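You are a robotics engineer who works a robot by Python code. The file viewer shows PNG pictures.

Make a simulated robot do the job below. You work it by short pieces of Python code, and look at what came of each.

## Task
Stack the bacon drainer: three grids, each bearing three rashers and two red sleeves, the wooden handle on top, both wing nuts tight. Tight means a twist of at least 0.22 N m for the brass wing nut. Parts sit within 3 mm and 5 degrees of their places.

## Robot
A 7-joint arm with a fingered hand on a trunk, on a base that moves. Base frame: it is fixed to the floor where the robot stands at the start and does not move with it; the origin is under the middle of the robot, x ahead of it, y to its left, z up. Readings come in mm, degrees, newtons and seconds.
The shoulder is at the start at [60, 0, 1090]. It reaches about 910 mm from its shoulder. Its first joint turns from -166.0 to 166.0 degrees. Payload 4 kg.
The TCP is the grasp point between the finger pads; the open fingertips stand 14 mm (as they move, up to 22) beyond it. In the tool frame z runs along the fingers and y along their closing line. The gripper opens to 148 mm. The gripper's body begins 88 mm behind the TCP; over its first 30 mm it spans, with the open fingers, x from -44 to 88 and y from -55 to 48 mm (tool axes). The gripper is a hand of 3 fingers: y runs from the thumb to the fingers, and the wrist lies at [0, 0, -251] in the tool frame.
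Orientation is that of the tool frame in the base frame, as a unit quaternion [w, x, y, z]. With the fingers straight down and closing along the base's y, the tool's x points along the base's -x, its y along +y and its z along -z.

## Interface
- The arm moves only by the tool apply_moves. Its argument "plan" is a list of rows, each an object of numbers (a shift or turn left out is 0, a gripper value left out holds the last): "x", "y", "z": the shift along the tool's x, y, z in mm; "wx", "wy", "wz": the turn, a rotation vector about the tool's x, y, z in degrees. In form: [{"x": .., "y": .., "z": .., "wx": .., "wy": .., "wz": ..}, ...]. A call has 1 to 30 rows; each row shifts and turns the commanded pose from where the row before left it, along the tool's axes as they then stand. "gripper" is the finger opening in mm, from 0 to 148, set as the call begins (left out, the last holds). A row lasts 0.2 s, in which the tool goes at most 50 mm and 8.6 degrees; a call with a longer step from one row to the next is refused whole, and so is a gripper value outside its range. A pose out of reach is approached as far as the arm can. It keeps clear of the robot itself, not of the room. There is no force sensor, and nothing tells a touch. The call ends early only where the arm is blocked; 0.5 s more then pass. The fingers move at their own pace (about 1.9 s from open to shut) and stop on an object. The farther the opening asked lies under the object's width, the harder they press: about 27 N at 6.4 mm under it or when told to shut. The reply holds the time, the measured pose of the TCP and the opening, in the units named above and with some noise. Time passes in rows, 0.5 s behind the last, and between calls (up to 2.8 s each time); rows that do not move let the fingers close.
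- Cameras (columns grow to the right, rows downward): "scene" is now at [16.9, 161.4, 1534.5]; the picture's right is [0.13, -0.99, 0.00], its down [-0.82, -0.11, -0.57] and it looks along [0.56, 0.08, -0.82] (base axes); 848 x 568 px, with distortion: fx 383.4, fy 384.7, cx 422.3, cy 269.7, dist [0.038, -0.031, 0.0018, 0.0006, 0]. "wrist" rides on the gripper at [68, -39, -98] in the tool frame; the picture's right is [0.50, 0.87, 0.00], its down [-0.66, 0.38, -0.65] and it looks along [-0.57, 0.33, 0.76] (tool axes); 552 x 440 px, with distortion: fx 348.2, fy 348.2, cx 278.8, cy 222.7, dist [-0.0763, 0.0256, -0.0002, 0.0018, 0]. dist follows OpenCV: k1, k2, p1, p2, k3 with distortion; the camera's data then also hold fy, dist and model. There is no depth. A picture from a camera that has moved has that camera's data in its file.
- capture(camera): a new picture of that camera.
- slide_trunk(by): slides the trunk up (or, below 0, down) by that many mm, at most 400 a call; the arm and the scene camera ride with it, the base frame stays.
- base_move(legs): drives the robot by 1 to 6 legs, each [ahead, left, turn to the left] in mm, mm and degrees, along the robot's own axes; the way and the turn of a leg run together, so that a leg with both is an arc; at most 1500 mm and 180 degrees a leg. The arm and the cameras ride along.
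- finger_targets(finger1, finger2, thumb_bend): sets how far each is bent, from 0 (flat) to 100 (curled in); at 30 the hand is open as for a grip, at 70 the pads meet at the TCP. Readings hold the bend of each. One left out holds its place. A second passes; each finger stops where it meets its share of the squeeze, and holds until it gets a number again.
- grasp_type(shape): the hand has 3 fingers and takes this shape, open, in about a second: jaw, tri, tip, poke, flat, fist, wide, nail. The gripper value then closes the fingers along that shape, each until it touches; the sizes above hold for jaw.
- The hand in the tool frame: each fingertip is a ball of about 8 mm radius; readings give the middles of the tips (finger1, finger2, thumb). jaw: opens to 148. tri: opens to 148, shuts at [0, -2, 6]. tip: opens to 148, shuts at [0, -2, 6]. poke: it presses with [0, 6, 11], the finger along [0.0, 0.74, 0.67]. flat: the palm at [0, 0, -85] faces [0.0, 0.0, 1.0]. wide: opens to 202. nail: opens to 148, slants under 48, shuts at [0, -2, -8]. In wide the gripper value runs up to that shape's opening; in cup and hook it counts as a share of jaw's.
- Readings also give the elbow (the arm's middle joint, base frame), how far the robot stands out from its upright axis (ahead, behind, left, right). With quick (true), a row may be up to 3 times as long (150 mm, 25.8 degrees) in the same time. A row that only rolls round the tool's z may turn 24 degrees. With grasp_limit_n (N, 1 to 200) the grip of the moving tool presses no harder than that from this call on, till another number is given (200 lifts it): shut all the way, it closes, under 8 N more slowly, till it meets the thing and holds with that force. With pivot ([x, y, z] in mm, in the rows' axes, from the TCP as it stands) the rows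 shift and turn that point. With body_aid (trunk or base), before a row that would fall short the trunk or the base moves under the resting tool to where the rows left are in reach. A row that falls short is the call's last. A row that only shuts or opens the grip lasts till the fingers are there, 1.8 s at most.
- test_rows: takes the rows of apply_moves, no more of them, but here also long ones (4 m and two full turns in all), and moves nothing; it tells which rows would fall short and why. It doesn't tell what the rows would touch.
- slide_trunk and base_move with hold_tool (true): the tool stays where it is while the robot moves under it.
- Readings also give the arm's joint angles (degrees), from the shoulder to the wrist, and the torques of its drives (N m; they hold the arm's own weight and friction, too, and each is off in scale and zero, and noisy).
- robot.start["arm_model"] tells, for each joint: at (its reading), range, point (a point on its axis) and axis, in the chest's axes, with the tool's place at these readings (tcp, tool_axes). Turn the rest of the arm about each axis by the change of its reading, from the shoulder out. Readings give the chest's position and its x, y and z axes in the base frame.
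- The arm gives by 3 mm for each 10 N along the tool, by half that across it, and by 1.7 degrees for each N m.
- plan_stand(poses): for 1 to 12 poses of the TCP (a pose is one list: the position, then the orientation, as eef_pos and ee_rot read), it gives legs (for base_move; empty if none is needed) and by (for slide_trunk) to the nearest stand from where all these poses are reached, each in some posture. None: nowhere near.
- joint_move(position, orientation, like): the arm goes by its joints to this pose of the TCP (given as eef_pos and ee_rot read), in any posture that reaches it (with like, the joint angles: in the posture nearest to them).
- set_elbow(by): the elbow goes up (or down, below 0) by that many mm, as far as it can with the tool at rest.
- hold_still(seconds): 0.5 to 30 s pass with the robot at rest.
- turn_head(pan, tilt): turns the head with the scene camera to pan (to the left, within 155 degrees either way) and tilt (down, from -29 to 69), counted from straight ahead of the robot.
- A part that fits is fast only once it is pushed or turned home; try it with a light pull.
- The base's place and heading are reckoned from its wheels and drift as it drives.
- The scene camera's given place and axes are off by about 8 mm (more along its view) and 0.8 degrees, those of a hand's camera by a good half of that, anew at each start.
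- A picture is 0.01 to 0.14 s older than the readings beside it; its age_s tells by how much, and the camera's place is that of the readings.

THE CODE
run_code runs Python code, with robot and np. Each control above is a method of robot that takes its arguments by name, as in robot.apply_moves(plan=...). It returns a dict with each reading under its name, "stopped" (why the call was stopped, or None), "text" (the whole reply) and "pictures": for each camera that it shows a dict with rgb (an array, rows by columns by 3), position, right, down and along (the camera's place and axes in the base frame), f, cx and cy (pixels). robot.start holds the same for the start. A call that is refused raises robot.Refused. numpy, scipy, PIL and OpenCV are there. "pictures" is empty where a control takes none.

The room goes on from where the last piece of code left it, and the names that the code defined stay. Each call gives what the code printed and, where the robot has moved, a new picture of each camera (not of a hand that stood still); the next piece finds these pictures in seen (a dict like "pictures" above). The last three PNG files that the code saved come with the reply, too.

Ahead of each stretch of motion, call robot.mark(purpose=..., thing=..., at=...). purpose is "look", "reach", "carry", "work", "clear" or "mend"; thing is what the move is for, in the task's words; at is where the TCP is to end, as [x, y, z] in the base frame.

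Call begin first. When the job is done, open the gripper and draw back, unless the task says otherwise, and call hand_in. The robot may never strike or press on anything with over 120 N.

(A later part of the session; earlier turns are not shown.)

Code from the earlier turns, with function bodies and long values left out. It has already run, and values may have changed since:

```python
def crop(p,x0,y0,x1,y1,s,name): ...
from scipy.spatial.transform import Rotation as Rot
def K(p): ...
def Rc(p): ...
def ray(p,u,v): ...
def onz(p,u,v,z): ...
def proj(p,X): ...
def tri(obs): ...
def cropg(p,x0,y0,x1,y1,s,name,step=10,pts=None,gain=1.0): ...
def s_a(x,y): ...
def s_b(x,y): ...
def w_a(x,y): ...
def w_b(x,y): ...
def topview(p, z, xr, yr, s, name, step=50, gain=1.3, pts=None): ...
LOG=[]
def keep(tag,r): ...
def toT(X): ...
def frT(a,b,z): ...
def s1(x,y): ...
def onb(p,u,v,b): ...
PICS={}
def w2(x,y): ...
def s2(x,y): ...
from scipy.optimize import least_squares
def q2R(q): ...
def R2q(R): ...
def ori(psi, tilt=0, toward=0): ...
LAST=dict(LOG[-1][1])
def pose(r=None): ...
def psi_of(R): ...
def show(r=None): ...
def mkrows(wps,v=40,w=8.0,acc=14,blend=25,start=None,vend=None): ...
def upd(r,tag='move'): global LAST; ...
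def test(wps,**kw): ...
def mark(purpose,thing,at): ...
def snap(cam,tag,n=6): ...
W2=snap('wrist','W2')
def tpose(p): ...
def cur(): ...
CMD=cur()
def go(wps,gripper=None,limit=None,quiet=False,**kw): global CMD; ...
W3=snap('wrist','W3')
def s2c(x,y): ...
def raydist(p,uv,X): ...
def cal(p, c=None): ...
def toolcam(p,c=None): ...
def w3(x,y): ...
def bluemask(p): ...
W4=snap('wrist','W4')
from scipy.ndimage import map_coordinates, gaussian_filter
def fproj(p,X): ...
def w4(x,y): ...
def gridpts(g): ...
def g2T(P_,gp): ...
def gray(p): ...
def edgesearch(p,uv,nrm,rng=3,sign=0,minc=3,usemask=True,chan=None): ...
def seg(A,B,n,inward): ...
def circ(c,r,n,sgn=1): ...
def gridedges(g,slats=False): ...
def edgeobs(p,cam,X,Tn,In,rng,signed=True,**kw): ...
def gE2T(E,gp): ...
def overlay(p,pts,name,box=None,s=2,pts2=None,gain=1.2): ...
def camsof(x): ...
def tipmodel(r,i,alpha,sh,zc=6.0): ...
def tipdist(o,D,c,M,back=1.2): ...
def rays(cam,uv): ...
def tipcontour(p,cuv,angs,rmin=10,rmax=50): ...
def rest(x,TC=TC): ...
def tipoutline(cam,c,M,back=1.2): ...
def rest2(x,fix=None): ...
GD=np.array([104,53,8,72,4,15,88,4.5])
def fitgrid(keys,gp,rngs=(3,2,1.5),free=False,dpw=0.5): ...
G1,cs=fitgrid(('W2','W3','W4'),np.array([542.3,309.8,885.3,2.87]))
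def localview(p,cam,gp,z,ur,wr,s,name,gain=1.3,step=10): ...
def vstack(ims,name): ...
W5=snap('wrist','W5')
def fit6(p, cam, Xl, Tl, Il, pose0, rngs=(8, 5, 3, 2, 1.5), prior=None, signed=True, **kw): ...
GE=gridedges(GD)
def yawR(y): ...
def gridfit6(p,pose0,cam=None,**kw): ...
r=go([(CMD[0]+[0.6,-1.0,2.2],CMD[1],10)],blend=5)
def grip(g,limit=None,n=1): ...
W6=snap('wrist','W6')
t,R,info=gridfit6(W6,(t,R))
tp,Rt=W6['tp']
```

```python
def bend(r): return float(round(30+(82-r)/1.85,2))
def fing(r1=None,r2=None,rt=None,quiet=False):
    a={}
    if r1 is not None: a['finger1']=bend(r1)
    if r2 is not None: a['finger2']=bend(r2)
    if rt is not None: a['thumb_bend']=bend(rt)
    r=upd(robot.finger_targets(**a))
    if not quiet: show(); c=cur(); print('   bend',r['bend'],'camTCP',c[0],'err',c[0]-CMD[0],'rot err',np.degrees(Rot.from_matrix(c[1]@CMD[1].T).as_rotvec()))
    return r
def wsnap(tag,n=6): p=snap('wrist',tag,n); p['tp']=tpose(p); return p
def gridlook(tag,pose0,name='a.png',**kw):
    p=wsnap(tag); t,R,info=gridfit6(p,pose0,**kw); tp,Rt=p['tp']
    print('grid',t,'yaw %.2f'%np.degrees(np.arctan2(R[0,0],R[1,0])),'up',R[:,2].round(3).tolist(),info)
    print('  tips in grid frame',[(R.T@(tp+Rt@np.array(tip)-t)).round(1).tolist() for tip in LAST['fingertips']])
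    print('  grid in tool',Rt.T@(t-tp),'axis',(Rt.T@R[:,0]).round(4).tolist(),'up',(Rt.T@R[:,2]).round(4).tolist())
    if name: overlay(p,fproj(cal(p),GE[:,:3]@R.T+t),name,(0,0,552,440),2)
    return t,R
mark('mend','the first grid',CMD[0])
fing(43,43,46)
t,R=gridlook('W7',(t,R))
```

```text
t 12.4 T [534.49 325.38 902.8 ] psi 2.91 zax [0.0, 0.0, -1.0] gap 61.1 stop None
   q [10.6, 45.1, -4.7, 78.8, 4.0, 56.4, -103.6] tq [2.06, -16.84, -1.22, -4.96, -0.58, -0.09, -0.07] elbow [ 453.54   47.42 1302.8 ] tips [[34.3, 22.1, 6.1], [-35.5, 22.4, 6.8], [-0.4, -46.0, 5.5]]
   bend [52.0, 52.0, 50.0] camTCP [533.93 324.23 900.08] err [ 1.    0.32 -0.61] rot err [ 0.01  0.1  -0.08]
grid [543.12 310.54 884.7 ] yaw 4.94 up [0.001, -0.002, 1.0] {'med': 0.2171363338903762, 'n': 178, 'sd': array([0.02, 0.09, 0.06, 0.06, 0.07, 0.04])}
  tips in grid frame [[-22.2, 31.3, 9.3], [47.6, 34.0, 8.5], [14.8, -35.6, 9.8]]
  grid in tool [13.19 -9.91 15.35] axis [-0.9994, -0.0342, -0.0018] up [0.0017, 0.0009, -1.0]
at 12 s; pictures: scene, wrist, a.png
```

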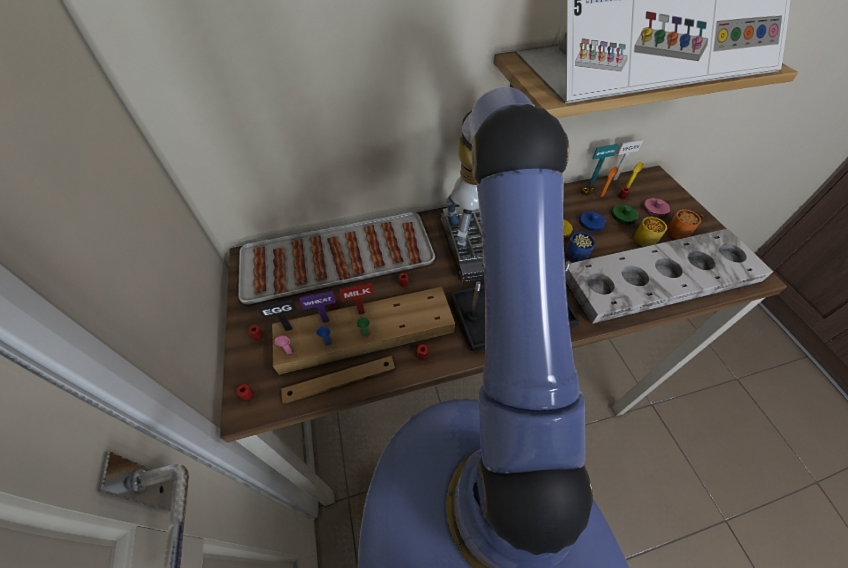

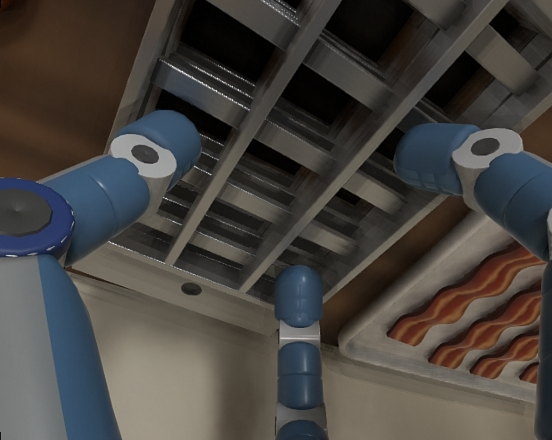

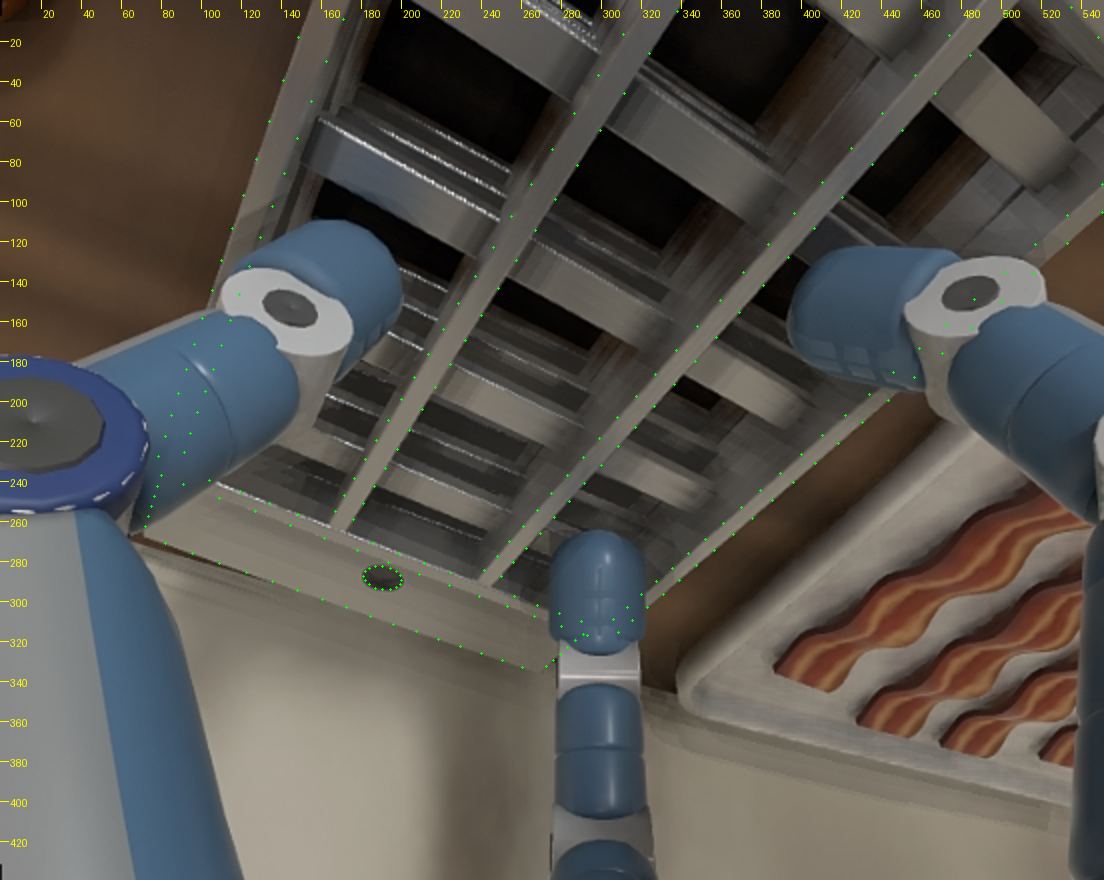

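```python
r=go([(CMD[0]+CMD[1]@np.array([-0.8,4.0,-2.0]),ori(4.9),10)],blend=5)
fing(32.3,32.3,None)
t,R=gridlook('W8',(t,R))
```

```text
t 13.1 T [530.1  326.01 903.6 ] psi 4.64 zax [0.0032, -0.0047, -1.0] gap 65.4 stop None
   q [9.9, 45.0, -5.2, 78.8, 4.2, 56.6, -101.5] tq [0.02, -19.96, -0.48, -6.38, -0.12, -0.08, 0.01] elbow [ 452.72   46.72 1300.9 ] tips [[43.4, 22.0, 6.1], [-43.6, 21.3, 4.4], [-0.4, -46.0, 5.5]]
   rows 1 camTCP [529.88 325.15 902.39] err [ 0.9   0.23 -0.3 ] rot err [-0.14 -0.08  0.17]
t 14.1 T [530.06 326.23 903.6 ] psi 4.64 zax [0.0036, -0.0027, -1.0] gap 54.3 stop None
   q [9.8, 45.0, -5.2, 78.8, 4.1, 56.5, -101.5] tq [0.46, -19.9, -0.13, -6.59, -0.03, -0.03, -0.03] elbow [ 450.53   46.73 1302.  ] tips [[29.0, 16.7, 5.7], [-28.9, 16.3, 6.2], [-0.4, -46.0, 5.5]]
   bend [56.0, 56.0, 50.0] camTCP [529.81 325.36 902.4 ] err [ 0.84  0.45 -0.29] rot err [-0.1  -0.14  0.17]
grid [541.86 309.73 886.29] yaw 4.62 up [0.001, -0.002, 1.0] {'med': 0.2419235050230844, 'n': 171, 'sd': array([0.02, 0.2 , 0.06, 0.08, 0.08, 0.04])}
  tips in grid frame [[-14.4, 30.0, 10.4], [43.5, 29.5, 9.7], [14.9, -32.7, 10.7]]
  grid in tool [ 14.56 -13.26  16.17] axis [-1.0, 0.0018, -0.0033] up [0.0033, -0.0039, -1.0]
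at 14 s; pictures: scene, wrist, a.png
```

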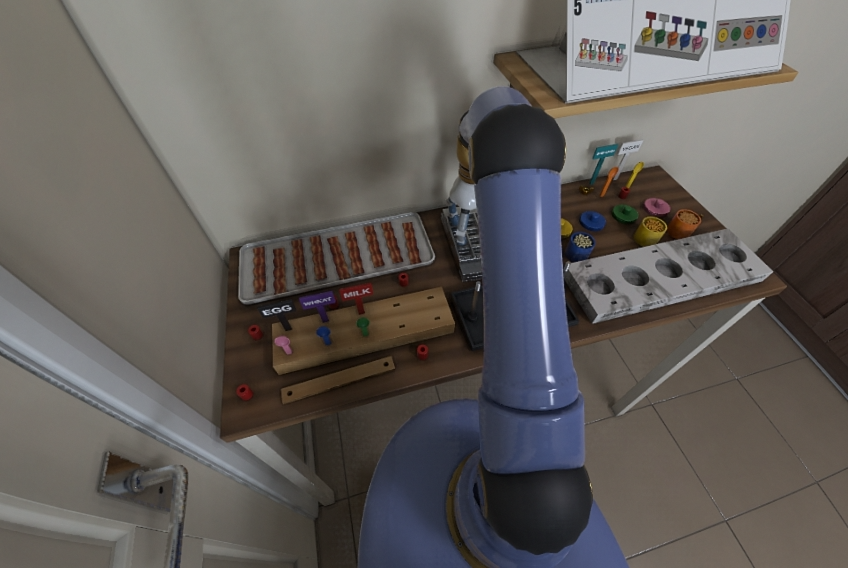

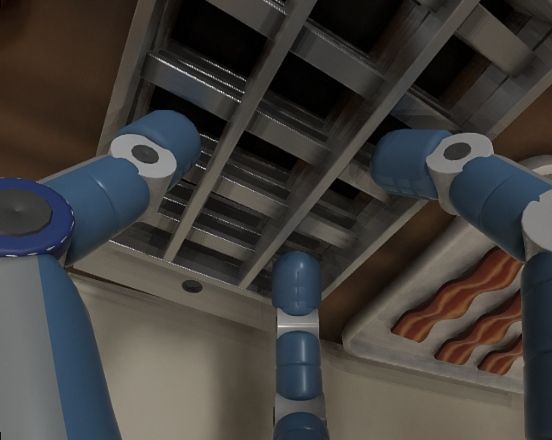

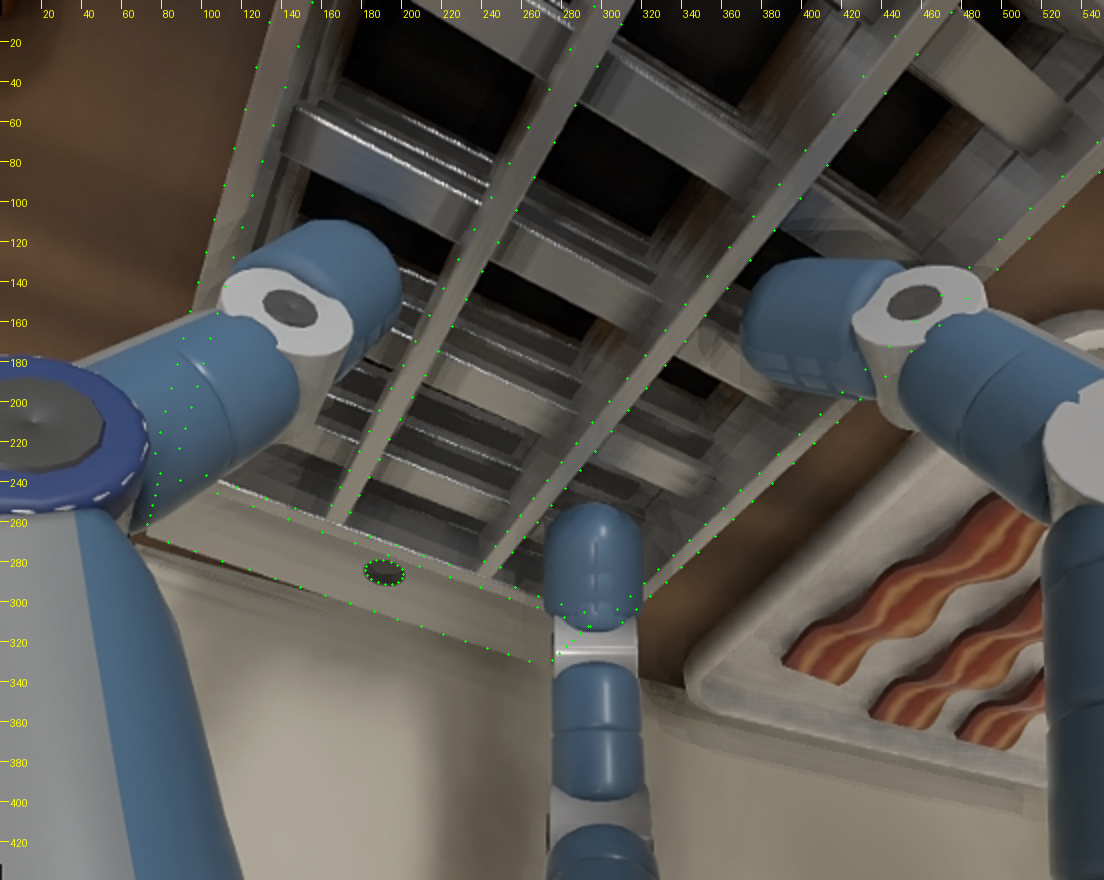

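```python
r=go([(CMD[0]+CMD[1]@np.array([0.5,0.3,3.7]),CMD[1],10)],blend=5,limit=18)
fing(None,None,28)
t,R=gridlook('W9',(t,R))
```

```text
t 14.7 T [531.43 324.49 897.9 ] psi 4.64 zax [0.0036, -0.0027, -1.0] gap 54.3 stop None
   q [9.9, 45.1, -5.1, 79.4, 4.1, 55.7, -101.5] tq [0.5, -20.1, -0.05, -6.26, -0.03, -0.05, -0.03] elbow [ 450.53   46.73 1302.  ] tips [[29.0, 16.7, 5.7], [-28.9, 16.3, 6.2], [-0.4, -46.0, 5.5]]
   rows 1 camTCP [531.67 324.19 897.29] err [ 3.03 -0.25 -1.7 ] rot err [-0.08 -0.18  0.22]
t 16.6 T [529.88 325.25 900.3 ] psi 4.64 zax [0.0013, -0.0043, -1.0] gap 41.6 stop None
   q [9.9, 45.3, -5.1, 79.0, 4.1, 56.2, -101.5] tq [0.38, -20.9, -0.22, -6.89, -0.05, -0.12, 0.0] elbow [ 451.03   47.   1302.1 ] tips [[29.3, 20.3, 7.0], [-30.0, 19.5, 4.6], [0.5, -28.7, 5.5]]
   bend [55.0, 55.0, 59.0] camTCP [530.02 327.53 897.69] err [ 1.39  3.09 -1.3 ] rot err [-0.22 -0.06  0.19]
grid [541.43 317.05 882.95] yaw 3.26 up [0.014, -0.029, 0.999] {'med': 0.19127423347247877, 'n': 45, 'sd': array([0.06, 0.35, 0.16, 0.13, 0.15, 0.12])}
  tips in grid frame [[-18.8, 33.1, 7.8], [40.6, 30.8, 8.4], [8.8, -16.6, 9.3]]
  grid in tool [  9.45 -12.21  14.8 ] axis [-0.9992, 0.0253, -0.0322] up [0.0317, -0.0182, -0.9993]
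at 17 s; pictures: scene, wrist, a.png
```

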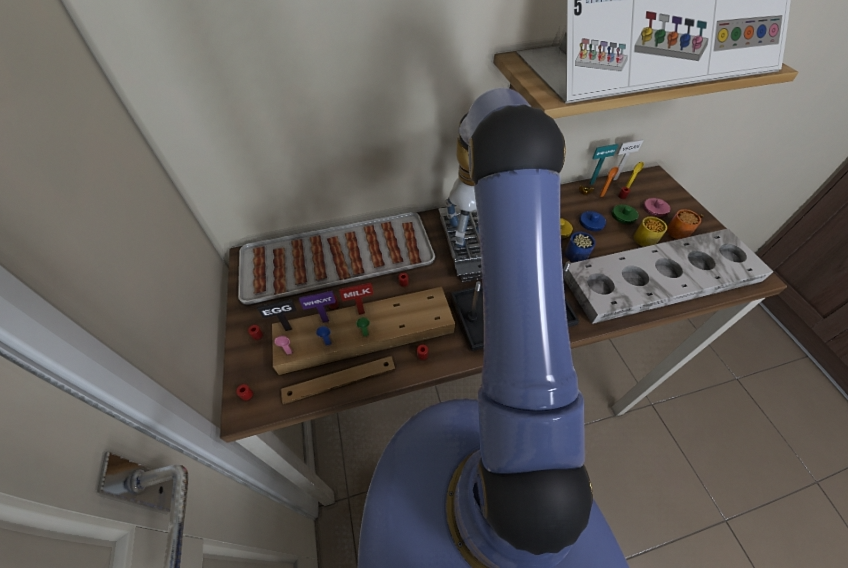

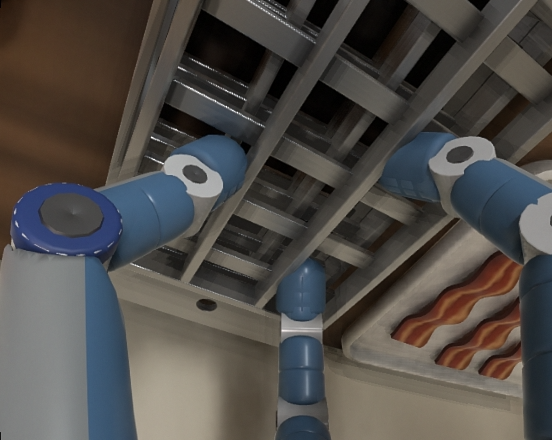

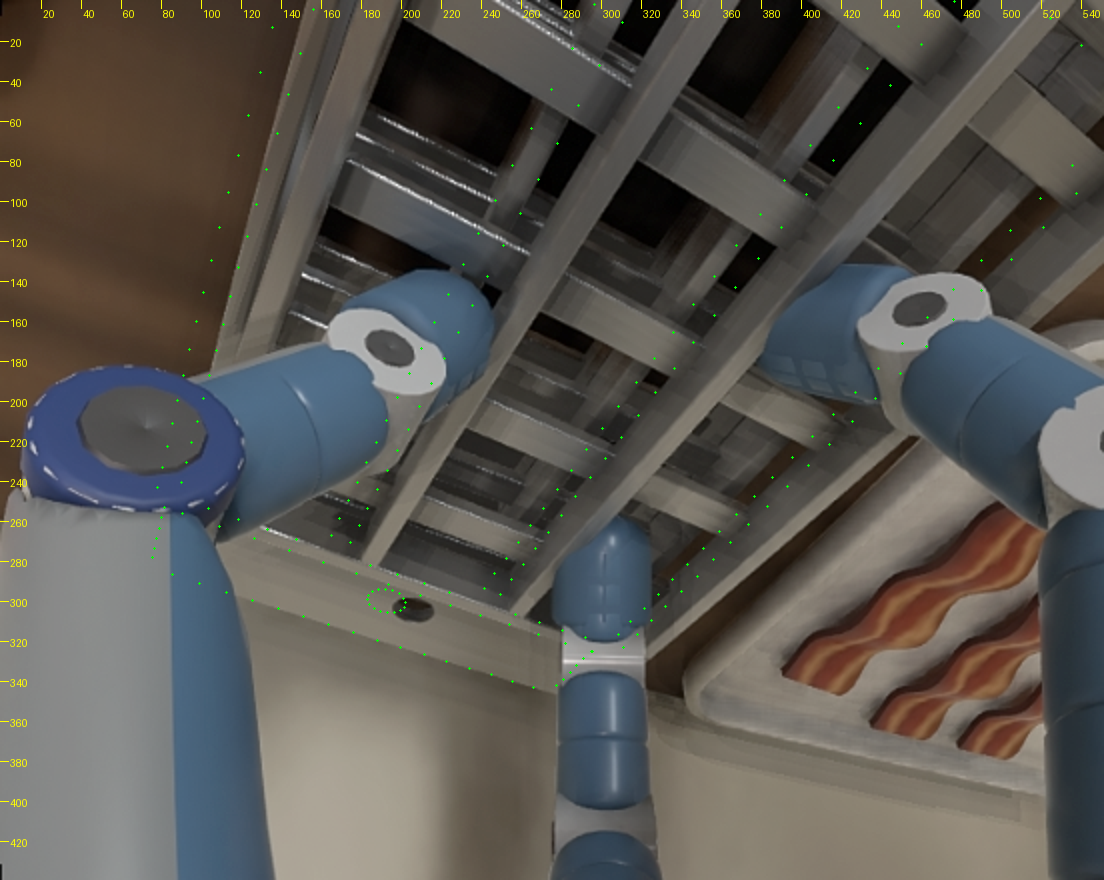

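```python
def edgescore(p,cam,X,Tn,In,signed=True):
    uv=fproj(cam,X); tg=fproj(cam,X+0.2*Tn)-uv; tg/=np.linalg.norm(tg,axis=1)[:,None]; n=np.stack([-tg[:,1],tg[:,0]],1)
    n*=np.sign(((fproj(cam,X+0.2*In)-uv)*n).sum(1))[:,None]
    g=gray(p).mean(-1) if 'g2' not in p else p['g2']; p['g2']=g
    ok=(uv[:,0]>3)&(uv[:,0]<548)&(uv[:,1]>3)&(uv[:,1]<436); ui=np.clip(uv.round().astype(int),0,[551,439]); ok&=~p['fm'][ui[:,1],ui[:,0]]
    f=lambda Q: map_coordinates(g,[Q[:,1],Q[:,0]],order=1,mode='nearest')
    d=f(uv+2*n)-f(uv-2*n)
    return np.clip(d[ok] if signed else np.abs(d[ok]),-15,25).sum()
def gridsearch(p,pose0,cam=None,dx=(0,),dy=(0,),dz=(0,),dyaw=(0,)):
    cam=cam or cal(p); t,R=pose0; best=[]
    for y_ in dyaw:
        Rn=Rot.from_euler('z',y_,degrees=True).as_matrix()@R; X=GE[:,:3]@Rn.T;Tn=GE[:,3:6]@Rn.T;In=GE[:,6:9]@Rn.T
        for a in dx:
            for b in dy:
                for c in dz:
                    tn=t+R@np.array([a,b,c]); best.append((edgescore(p,cam,X+tn,Tn,In),tn,Rn))
    best.sort(key=lambda x:-x[0]); return best[0][1],best[0][2]
def gridlook(tag,pose0,name='a.png',search=None,new=True,**kw):
    p=wsnap(tag) if new else PICS[tag]; tp,Rt=p['tp']
    if search: pose0=gridsearch(p,pose0,**search)
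    t,R,info=gridfit6(p,pose0,**kw)
    print('grid',t,'yaw %.2f'%np.degrees(np.arctan2(R[0,0],R[1,0])),'up',R[:,2].round(3).tolist(),info)
    print('  tips in grid frame',[(R.T@(tp+Rt@np.array(tip)-t)).round(1).tolist() for tip in p['rd']['fingertips']])
    print('  grid in tool',Rt.T@(t-tp),'axis',(Rt.T@R[:,0]).round(4).tolist(),'up',(Rt.T@R[:,2]).round(4).tolist())
    if name: overlay(p,fproj(cal(p),GE[:,:3]@R.T+t),name,(0,0,552,440),3)
    return t,R
tp,Rt=PICS['W9']['tp']
Rg=Rt@np.diag([-1,1,-1.])
t,R=gridlook('W9',(tp+Rt@np.array([14,-4,12.5]),Rg),new=False,search=dict(dx=np.arange(-4,5,2),dy=np.arange(-6,6.1,1),dz=(-3,-1.5,0,1.5,3),dyaw=(-2,-1,0,1,2)))
```

```text
grid [532.7 314.3 886.5] yaw 4.91 up [-0.004, -0.015, 1.0] {'med': 0.2271730127255657, 'n': 167, 'sd': array([0.03, 0.22, 0.07, 0.08, 0.08, 0.05])}
  tips in grid frame [[-16.4, 24.0, 4.6], [43.0, 23.4, 5.9], [12.6, -24.9, 5.5]]
  grid in tool [12.92 -3.74 11.25] axis [-0.9998, -0.0035, -0.0191] up [0.0191, 0.0015, -0.9998]
at 17 s; pictures: a.png
```

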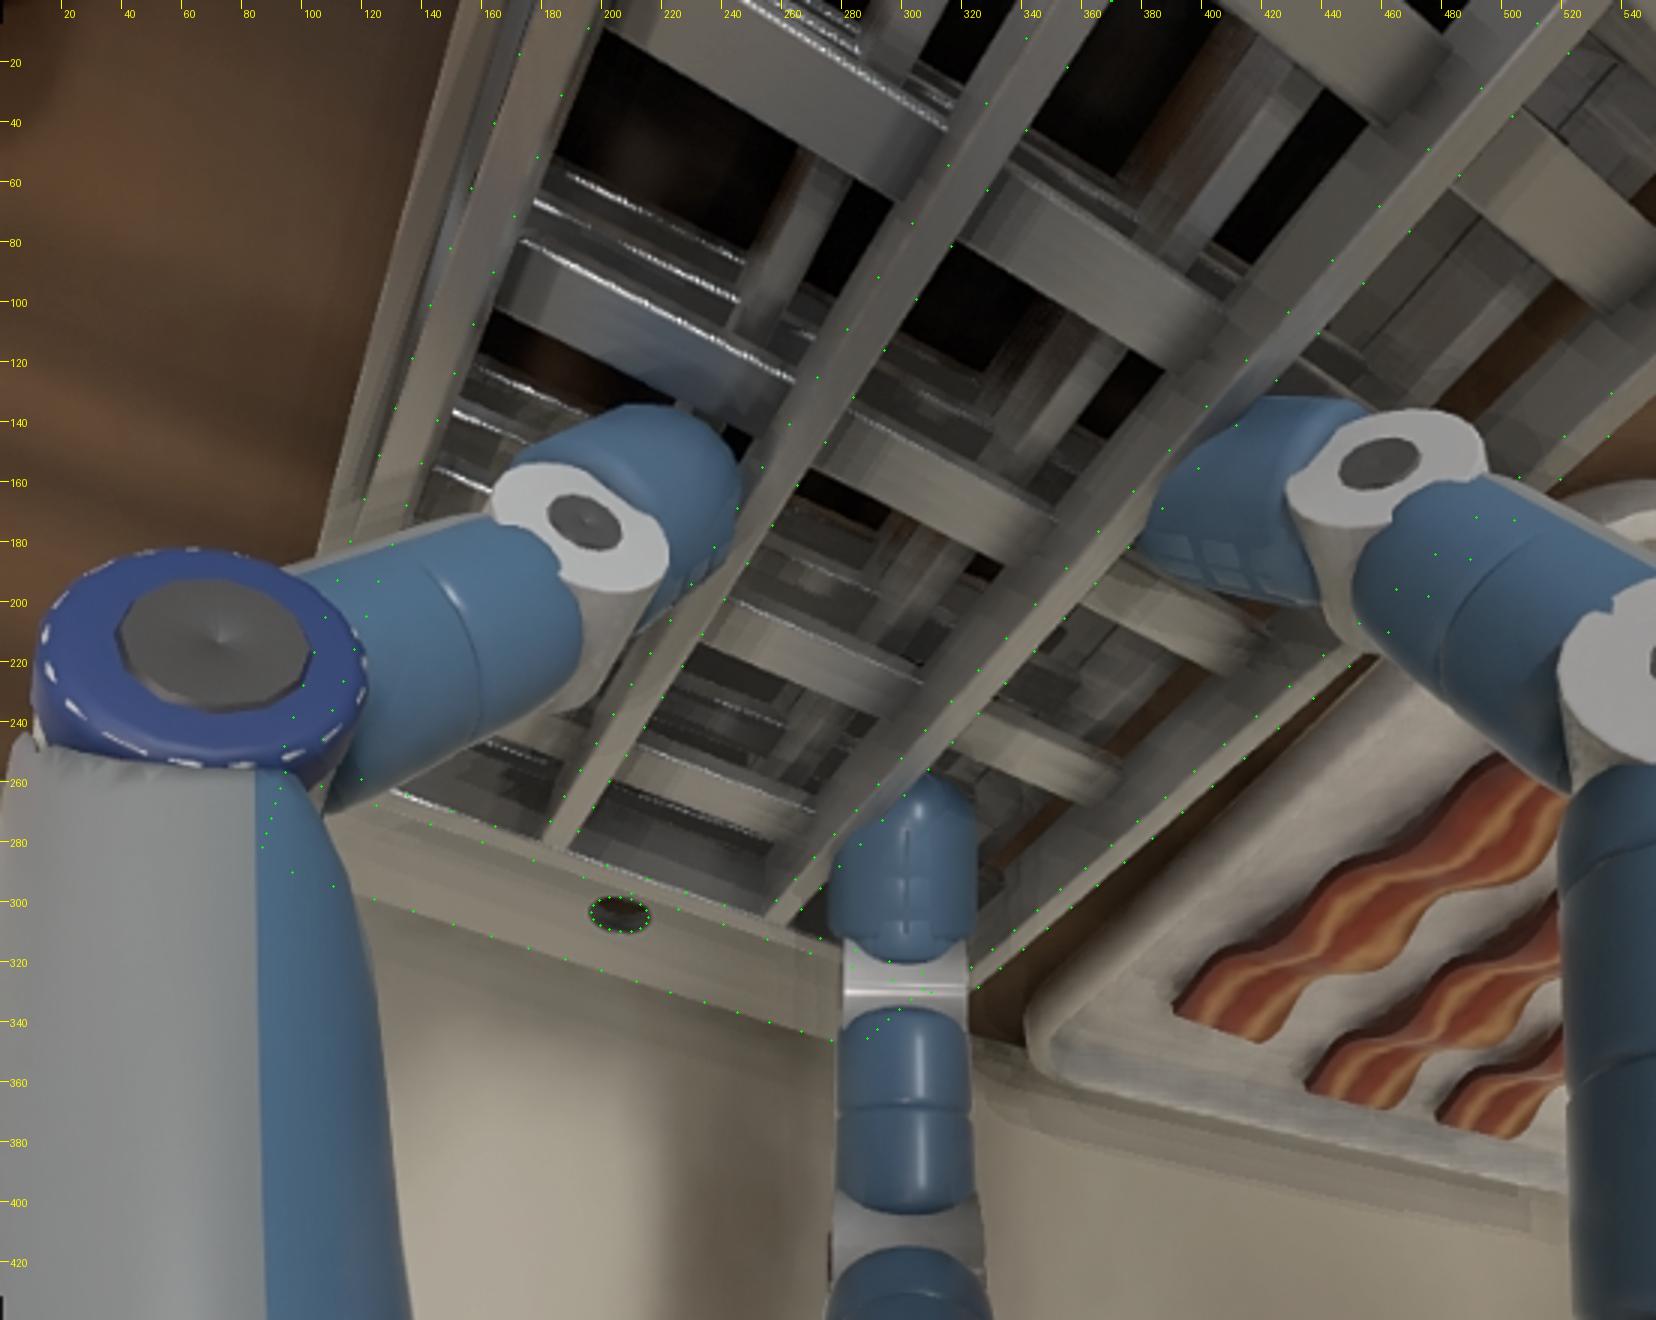

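```python
GT1=(t.copy(),R.copy())
c2,c3,c4=cal(W2),cal(W3),cal(W4)
def w2b(x,y): return (70+x/5-.5,0+y/5-.5)
pR,pL=w2b(88,768),w2b(1210,1234)
for z in(980,985,990,995): A=onz(c2,*pR,z);B=onz(c2,*pL,z); print(z,A,B,np.linalg.norm(A-B))
pR,pL=w2b(345,458),w2b(1173,857)
for z in(870,875,880,885): A=onz(c2,*pR,z);B=onz(c2,*pL,z); print(z,A,B,np.linalg.norm(A-B))
for z in(868,872,876):
    print(z,[onz(c2,*w2b(*q),z) for q in[(310,50),(1448,662),(1108,1108),(152,697)]])
print('table back edge',[onz(c4,*w4(*q),860) for q in[(250,474),(545,579)]])
cropg(W2,70,120,130,175,16,'a.png',10,gain=1.3); cropg(W2,280,150,345,260,10,'b.png',10,gain=1.6); cropg(W3,90,0,500,170,4,'c.png',20,gain=1.8)
```

```text
980 [648.46 120.27 980.  ] [467.16 119.05 980.  ] 181.30449826164255
985 [647.11 116.26 985.  ] [470.22 115.07 985.  ] 176.89754358549314
990 [645.76 112.25 990.  ] [473.27 111.09 990.  ] 172.4905889093437
995 [644.41 108.23 995.  ] [476.33 107.1  995.  ] 168.0836342331944
870 [647.88 117.71 870.  ] [468.97 115.97 870.  ] 178.91595151842662
875 [647.01 115.14 875.  ] [470.93 113.43 875.  ] 176.0823370212065
880 [646.14 112.57 880.  ] [472.9  110.88 880.  ] 173.24872252398634
885 [645.27 109.99 885.  ] [474.86 108.33 885.  ] 170.4151080267662
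868 [array([672.3 ,  55.37, 868.  ]), array([445.34,  51.25, 868.  ]), array([443.58, 184.69, 868.  ]), array([669.96, 186.56, 868.  ])]
872 [array([671.3,  54.1, 872. ]), array([447.19,  50.04, 872.  ]), array([445.46, 181.8 , 872.  ]), array([668.99, 183.65, 872.  ])]
876 [array([670.3 ,  52.84, 876.  ]), array([449.05,  48.83, 876.  ]), array([447.34, 178.91, 876.  ]), array([668.02, 180.73, 876.  ])]
table back edge [array([598.84, 442.61, 860.  ]), array([479.18, 446.47, 860.  ])]
at 17 s; pictures: a.png, b.png, c.png
```

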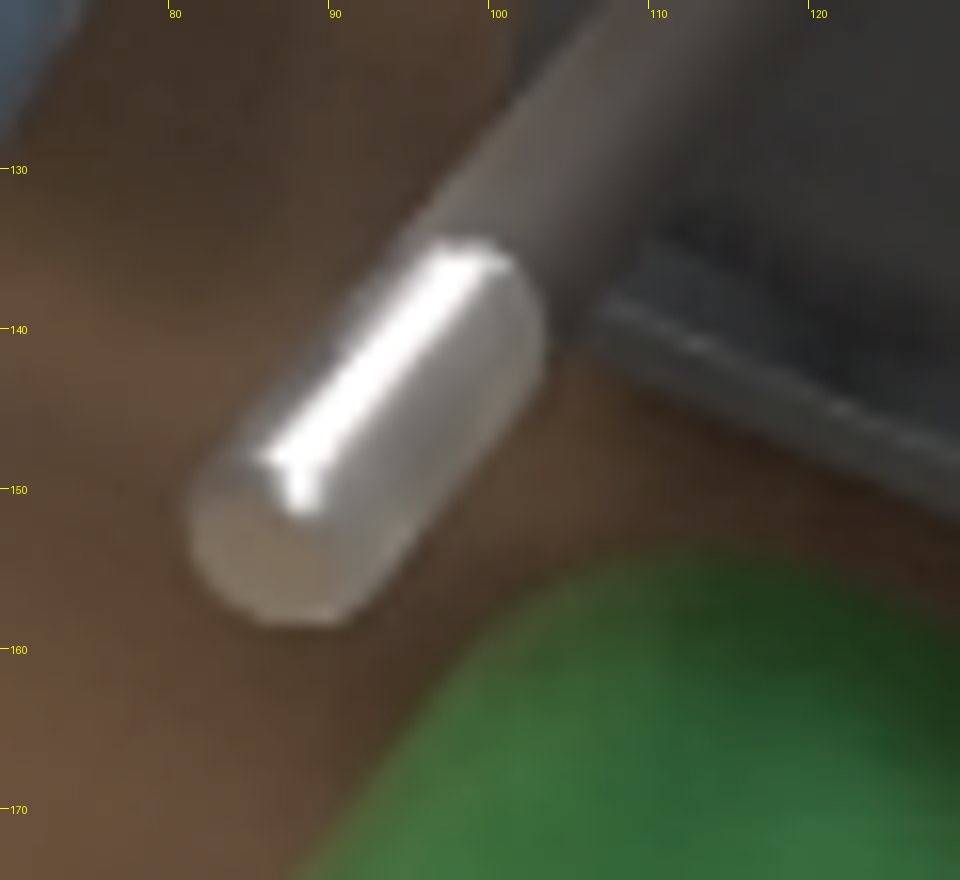

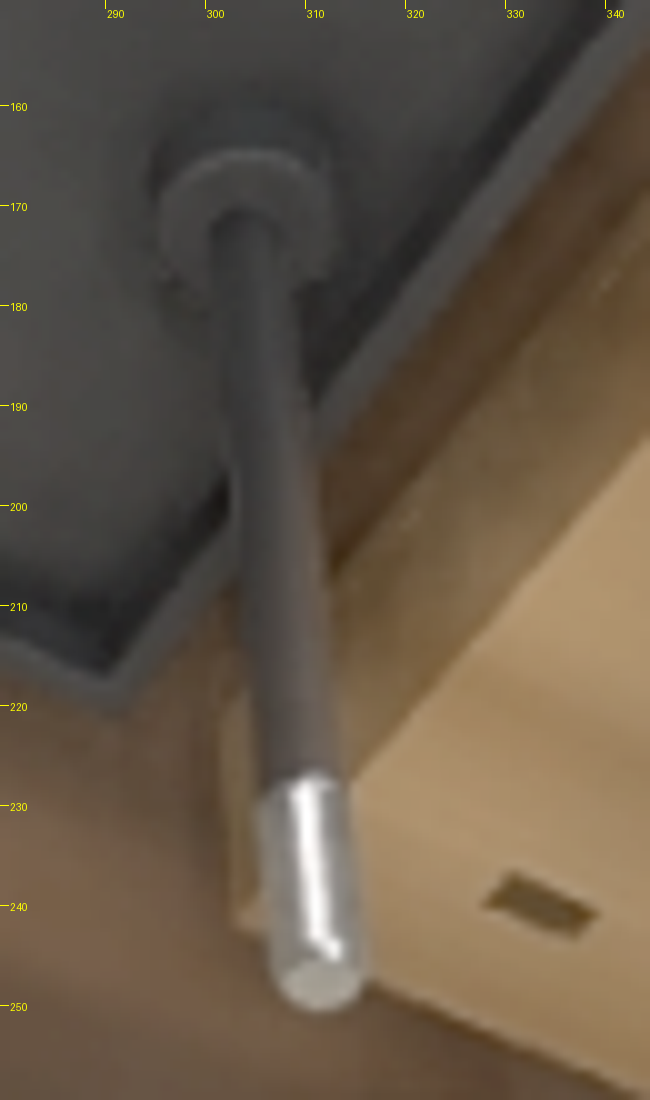

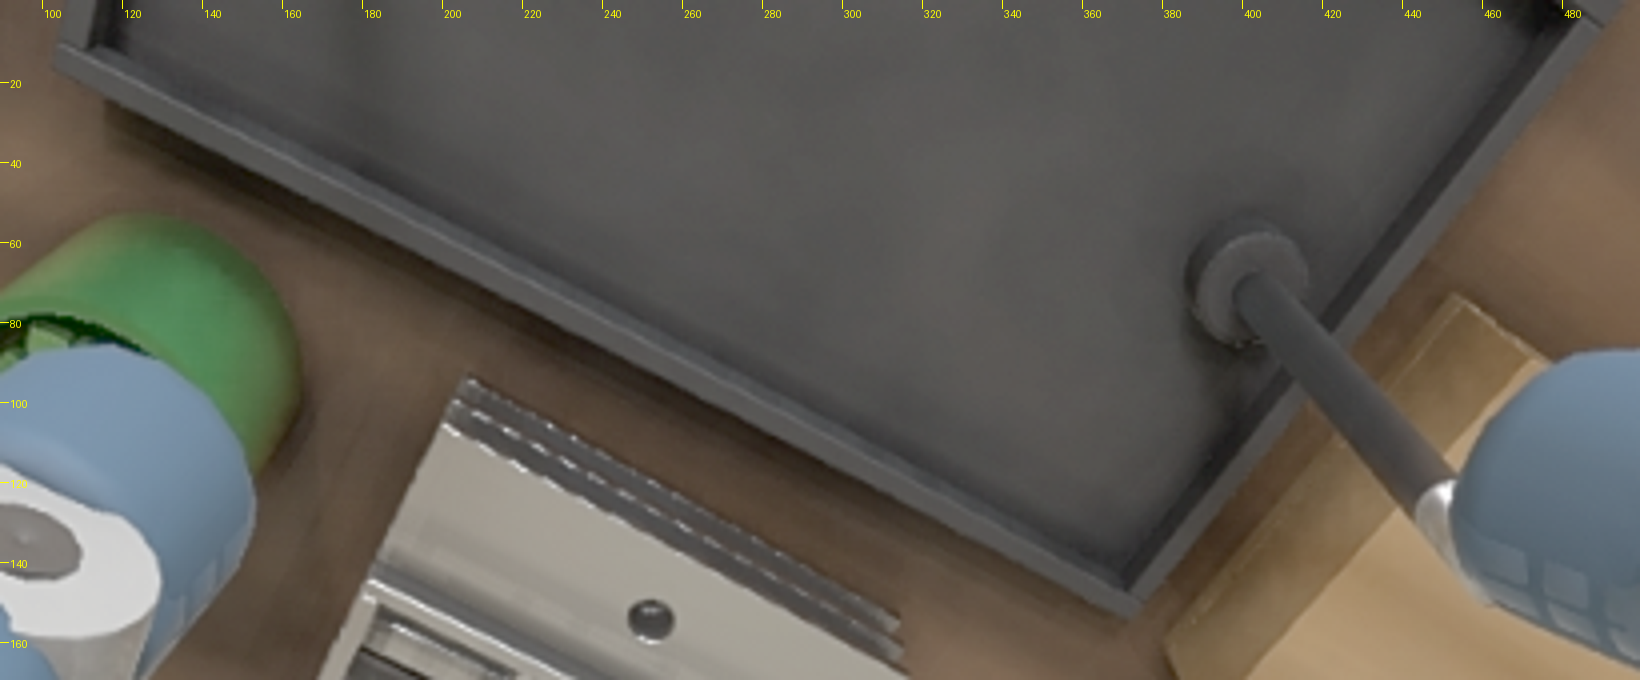

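```python
def cyl(cam,c,r,z0,z1,n):
    d=np.array(c[:2])-cam['position'][:2]; D=np.linalg.norm(d); d/=D; pz=np.array([-d[1],d[0]]); E=[]
    for s in(-1,1):
        e=s*pz*np.sqrt(1-(r/D)**2)-d*r/D; q=np.array(c[:2])+r*e
        E.append(seg((*q,z0),(*q,z1),n,(-e[0],-e[1],0)))
    return np.vstack(E)
def drain(x,cam):
    # x: a,b,yaw(ccw),zrim,Lr,Wr,rpost,rthread,ztop
    Rz=Rot.from_euler('z',x[2],degrees=True).as_matrix(); c=np.array([x[0],x[1],0]); E=[]; cp=Rz.T@(cam['position']-c)
    for s in(-1,1):
        if s*cp[1]<x[5]: E.append(seg((-x[4]+3,s*x[5],x[3]),(x[4]-3,s*x[5],x[3]),50,(0,-s,0)))
        if s*cp[0]<x[4]: E.append(seg((s*x[4],-x[5]+3,x[3]),(s*x[4],x[5]-3,x[3]),30,(-s,0,0)))
    E=np.vstack(E); E=np.hstack([E[:,:3]@Rz.T+c,E[:,3:6]@Rz.T,E[:,6:]@Rz.T]); Pp=[]
    for s in(-1,1):
        pc=c+Rz@[s*88,0,0]; Pp+=[cyl(cam,pc,x[6],882,962,14),cyl(cam,pc,x[7],972,984,6)]
    return E,np.vstack(Pp)
def fitdrain(keys,x0,free,rngs=(4,3,2,1.5),cams=None,post=True):
    x=np.array(x0,float); cams=cams or [cal(PICS[k]) for k in keys]; dp=np.zeros((len(keys),3))
    def cm(dp): return [dict(c,position=c['position']+d) for c,d in zip(cams,dp)]
    for rng in rngs:
        O_=[]
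        for k,c in zip(keys,cm(dp)):
            E,Pp=drain(x,c); o1=edgeobs(PICS[k],c,E[:,:3],E[:,3:6],E[:,6:],rng,True,chan=(-1,0,1),minc=2); o2=edgeobs(PICS[k],c,Pp[:,:3],Pp[:,3:6],Pp[:,6:],min(rng,2.5),False,minc=3)
            if not post: o2[2][:]=False
            O_.append([np.concatenate([a,b]) for a,b in zip(o1,o2)])
        def res(y):
            xx=x.copy(); xx[free]=y[:len(free)]; d=y[len(free):].reshape(-1,3)
            return np.r_[np.concatenate([(((fproj(c,np.vstack(drain(xx,c))[:,:3])-q)*n).sum(1))[ok] for c,(q,n,ok) in zip(cm(d),O_)])/0.4,d.ravel()/(0.8 if len(keys)>1 else .01)]
        sol=least_squares(res,np.r_[x[free],dp.ravel()],loss='cauchy'); x[free]=sol.x[:len(free)]; dp=sol.x[len(free):].reshape(-1,3)
    print('drainer',x,'dp',dp.ravel(),'med %.2f'%(np.median(np.abs(sol.fun))*.4),len(sol.fun),'sd',np.sqrt(np.diag(np.linalg.inv(sol.jac.T@sol.jac)))[:len(free)])
    return x,cm(dp),O_
DR,cs,O_=fitdrain(('W2','W3'),[558.8,114.9,0.4,873,111.5,66,3.3,3.5,986],[0,1,2,3,4,5,6,7])
overlay(W2,fproj(cs[0],np.vstack(drain(DR,cs[0]))[:,:3]),'a.png',(70,0,370,265),5,O_[0][0][O_[0][2]],gain=1.5)
overlay(W3,fproj(cs[1],np.vstack(drain(DR,cs[1]))[:,:3]),'b.png',(90,0,500,170),4,O_[1][0][O_[1][2]],gain=1.5)
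```

```text
Traceback (most recent call last):
  File "code32", line 33, in <module>
    DR,cs,O_=fitdrain(('W2','W3'),[558.8,114.9,0.4,873,111.5,66,3.3,3.5,986],[0,1,2,3,4,5,6,7])
             ~~~~~~~~^^^^^^^^^^^^^^^^^^^^^^^^^^^^^^^^^^^^^^^^^^^^^^^^^^^^^^^^^^^^^^^^^^^^^^^^^^
  File "code32", line 30, in fitdrain
    sol=least_squares(res,np.r_[x[free],dp.ravel()],loss='cauchy'); x[free]=sol.x[:len(free)]; dp=sol.x[len(free):].reshape(-1,3)
  File "code32", line 29, in res
    return np.r_[np.concatenate([(((fproj(c,np.vstack(drain(xx,c))[:,:3])-q)*n).sum(1))[ok] for c,(q,n,ok) in zip(cm(d),O_)])/0.4,d.ravel()/(0.8 if len(keys)>1 else .01)]
                                    ~~~~~~~~~~~~~~~~~~~~~~~~~~~~~~~~~~~~~^~
ValueError: operands could not be broadcast together with shapes (190,2) (240,2)
at 17 s; pictures: none, as the robot has not moved
```

```python
def drain(x,cam):
    Rz=Rot.from_euler('z',x[2],degrees=True).as_matrix(); c=np.array([x[0],x[1],0]); E=[]; cp=cam.get('pos0',cam['position'])-np.array([558.8,114.9,0])
    for s in(-1,1):
        if s*cp[1]<58: E.append(seg((-x[4]+3,s*x[5],x[3]),(x[4]-3,s*x[5],x[3]),50,(0,-s,0)))
        if s*cp[0]<104: E.append(seg((s*x[4],-x[5]+3,x[3]),(s*x[4],x[5]-3,x[3]),30,(-s,0,0)))
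    E=np.vstack(E); E=np.hstack([E[:,:3]@Rz.T+c,E[:,3:6]@Rz.T,E[:,6:]@Rz.T]); Pp=[]
    for s in(-1,1):
        pc=c+Rz@[s*88,0,0]; Pp+=[cyl(cam,pc,x[6],882,962,14),cyl(cam,pc,x[7],972,984,6)]
    return E,np.vstack(Pp)
_cal=cal
def cal(p,c=None): q=_cal(p,c); q['pos0']=q['position'].copy(); return q
DR,cs,O_=fitdrain(('W2','W3'),[558.8,114.9,0.4,873,111.5,66,3.3,3.5,986],[0,1,2,3,4,5,6,7])
overlay(W2,fproj(cs[0],np.vstack(drain(DR,cs[0]))[:,:3]),'a.png',(70,0,370,265),5,O_[0][0][O_[0][2]],gain=1.5)
overlay(W3,fproj(cs[1],np.vstack(drain(DR,cs[1]))[:,:3]),'b.png',(90,0,500,170),4,O_[1][0][O_[1][2]],gain=1.5)
```

```text
code32:5: RuntimeWarning: invalid value encountered in sqrt
  e=s*pz*np.sqrt(1-(r/D)**2)-d*r/D; q=np.array(c[:2])+r*e
drainer [559.26 114.28   0.38 875.42 111.95  66.16   3.99   4.07 986.  ] dp [ 0.51 -0.32 -0.2  -0.51  0.32  0.2 ] med 0.10 216 sd [1.04 0.72 0.04 0.8  0.18 0.26 0.06 0.09]
at 17 s; pictures: a.png, b.png
```

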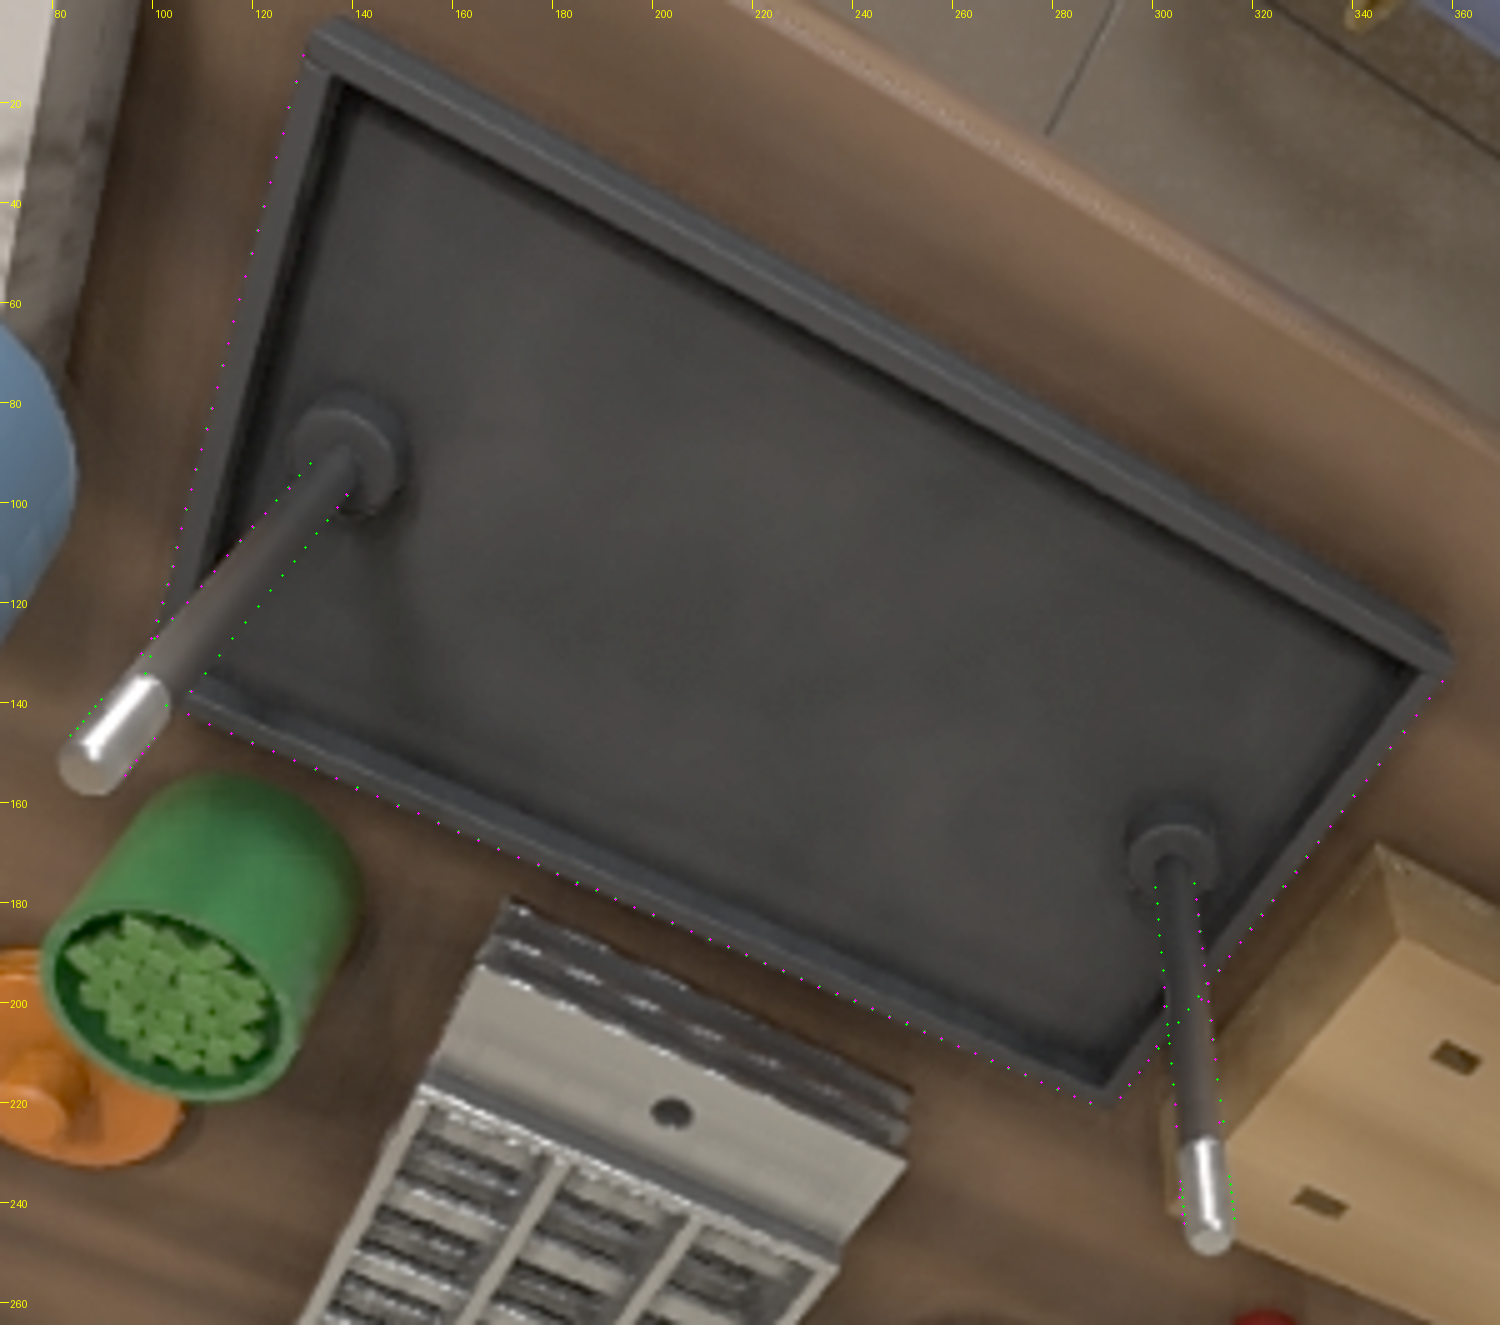

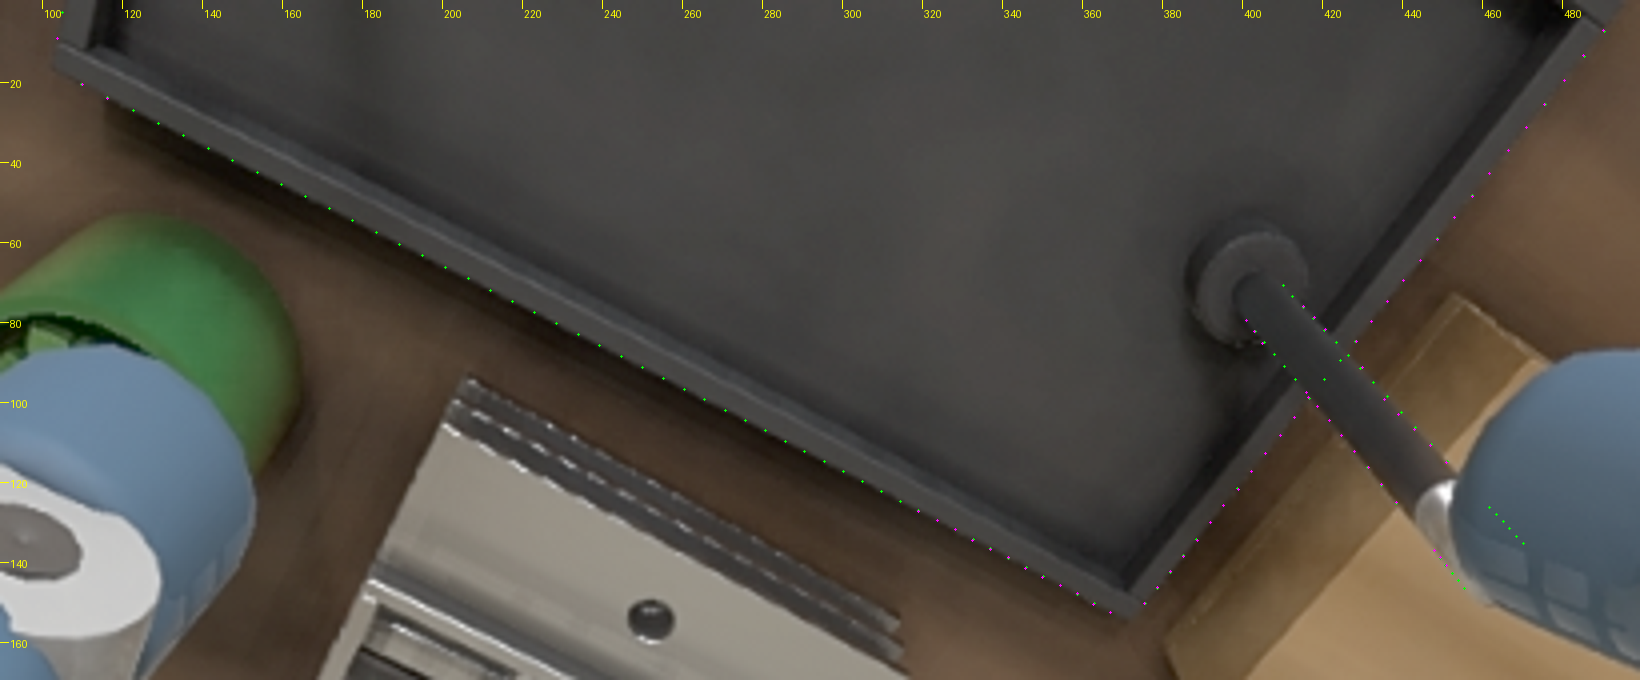

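```python
tp,Rt=PICS['W9']['tp']; GH=(Rt.T@(GT1[0]-tp),Rt.T@GT1[1])
mark('carry','the first grid',(572,118,890))
r=go([(CMD[0]+[0,0,14],CMD[1],12),(CMD[0]+[2,-14,40],CMD[1],25)],blend=15)
def held(tag,GH,**kw):
    p=wsnap(tag); tp,Rt=p['tp']; t,R=gridlook(tag,(tp+Rt@GH[0],Rt@GH[1]),new=False,**kw); return Rt.T@(t-tp),Rt.T@R
GH=held('W10',GH,rngs=(5,3,2,1.5))
```

```text
t 17.8 T [531.77 311.91 939.1 ] psi 4.75 zax [0.0059, -0.0011, -1.0] gap 41.7 stop None
   q [10.2, 39.8, -5.1, 81.2, 3.6, 59.1, -101.6] tq [0.36, -19.79, -0.14, -7.67, -0.04, 0.05, -0.02] elbow [ 449.84   27.26 1326.6 ] tips [[29.3, 20.3, 7.0], [-30.0, 19.5, 4.6], [0.5, -28.7, 5.5]]
   rows 4 camTCP [533.06 312.14 939.2 ] err [2.43 1.7  0.21] rot err [ 0.1  -0.22  0.14]
grid [535.72 299.02 927.77] yaw 4.95 up [-0.011, -0.029, 1.0] {'med': 0.23123858004386055, 'n': 147, 'sd': array([0.03, 0.22, 0.06, 0.09, 0.09, 0.05])}
  tips in grid frame [[-16.4, 23.9, 5.0], [43.0, 23.3, 5.8], [12.6, -25.0, 5.5]]
  grid in tool [12.87 -3.69 11.42] axis [-0.9996, -0.0035, -0.0274] up [0.0274, 0.005, -0.9996]
at 18 s; pictures: scene, wrist, a.png
```

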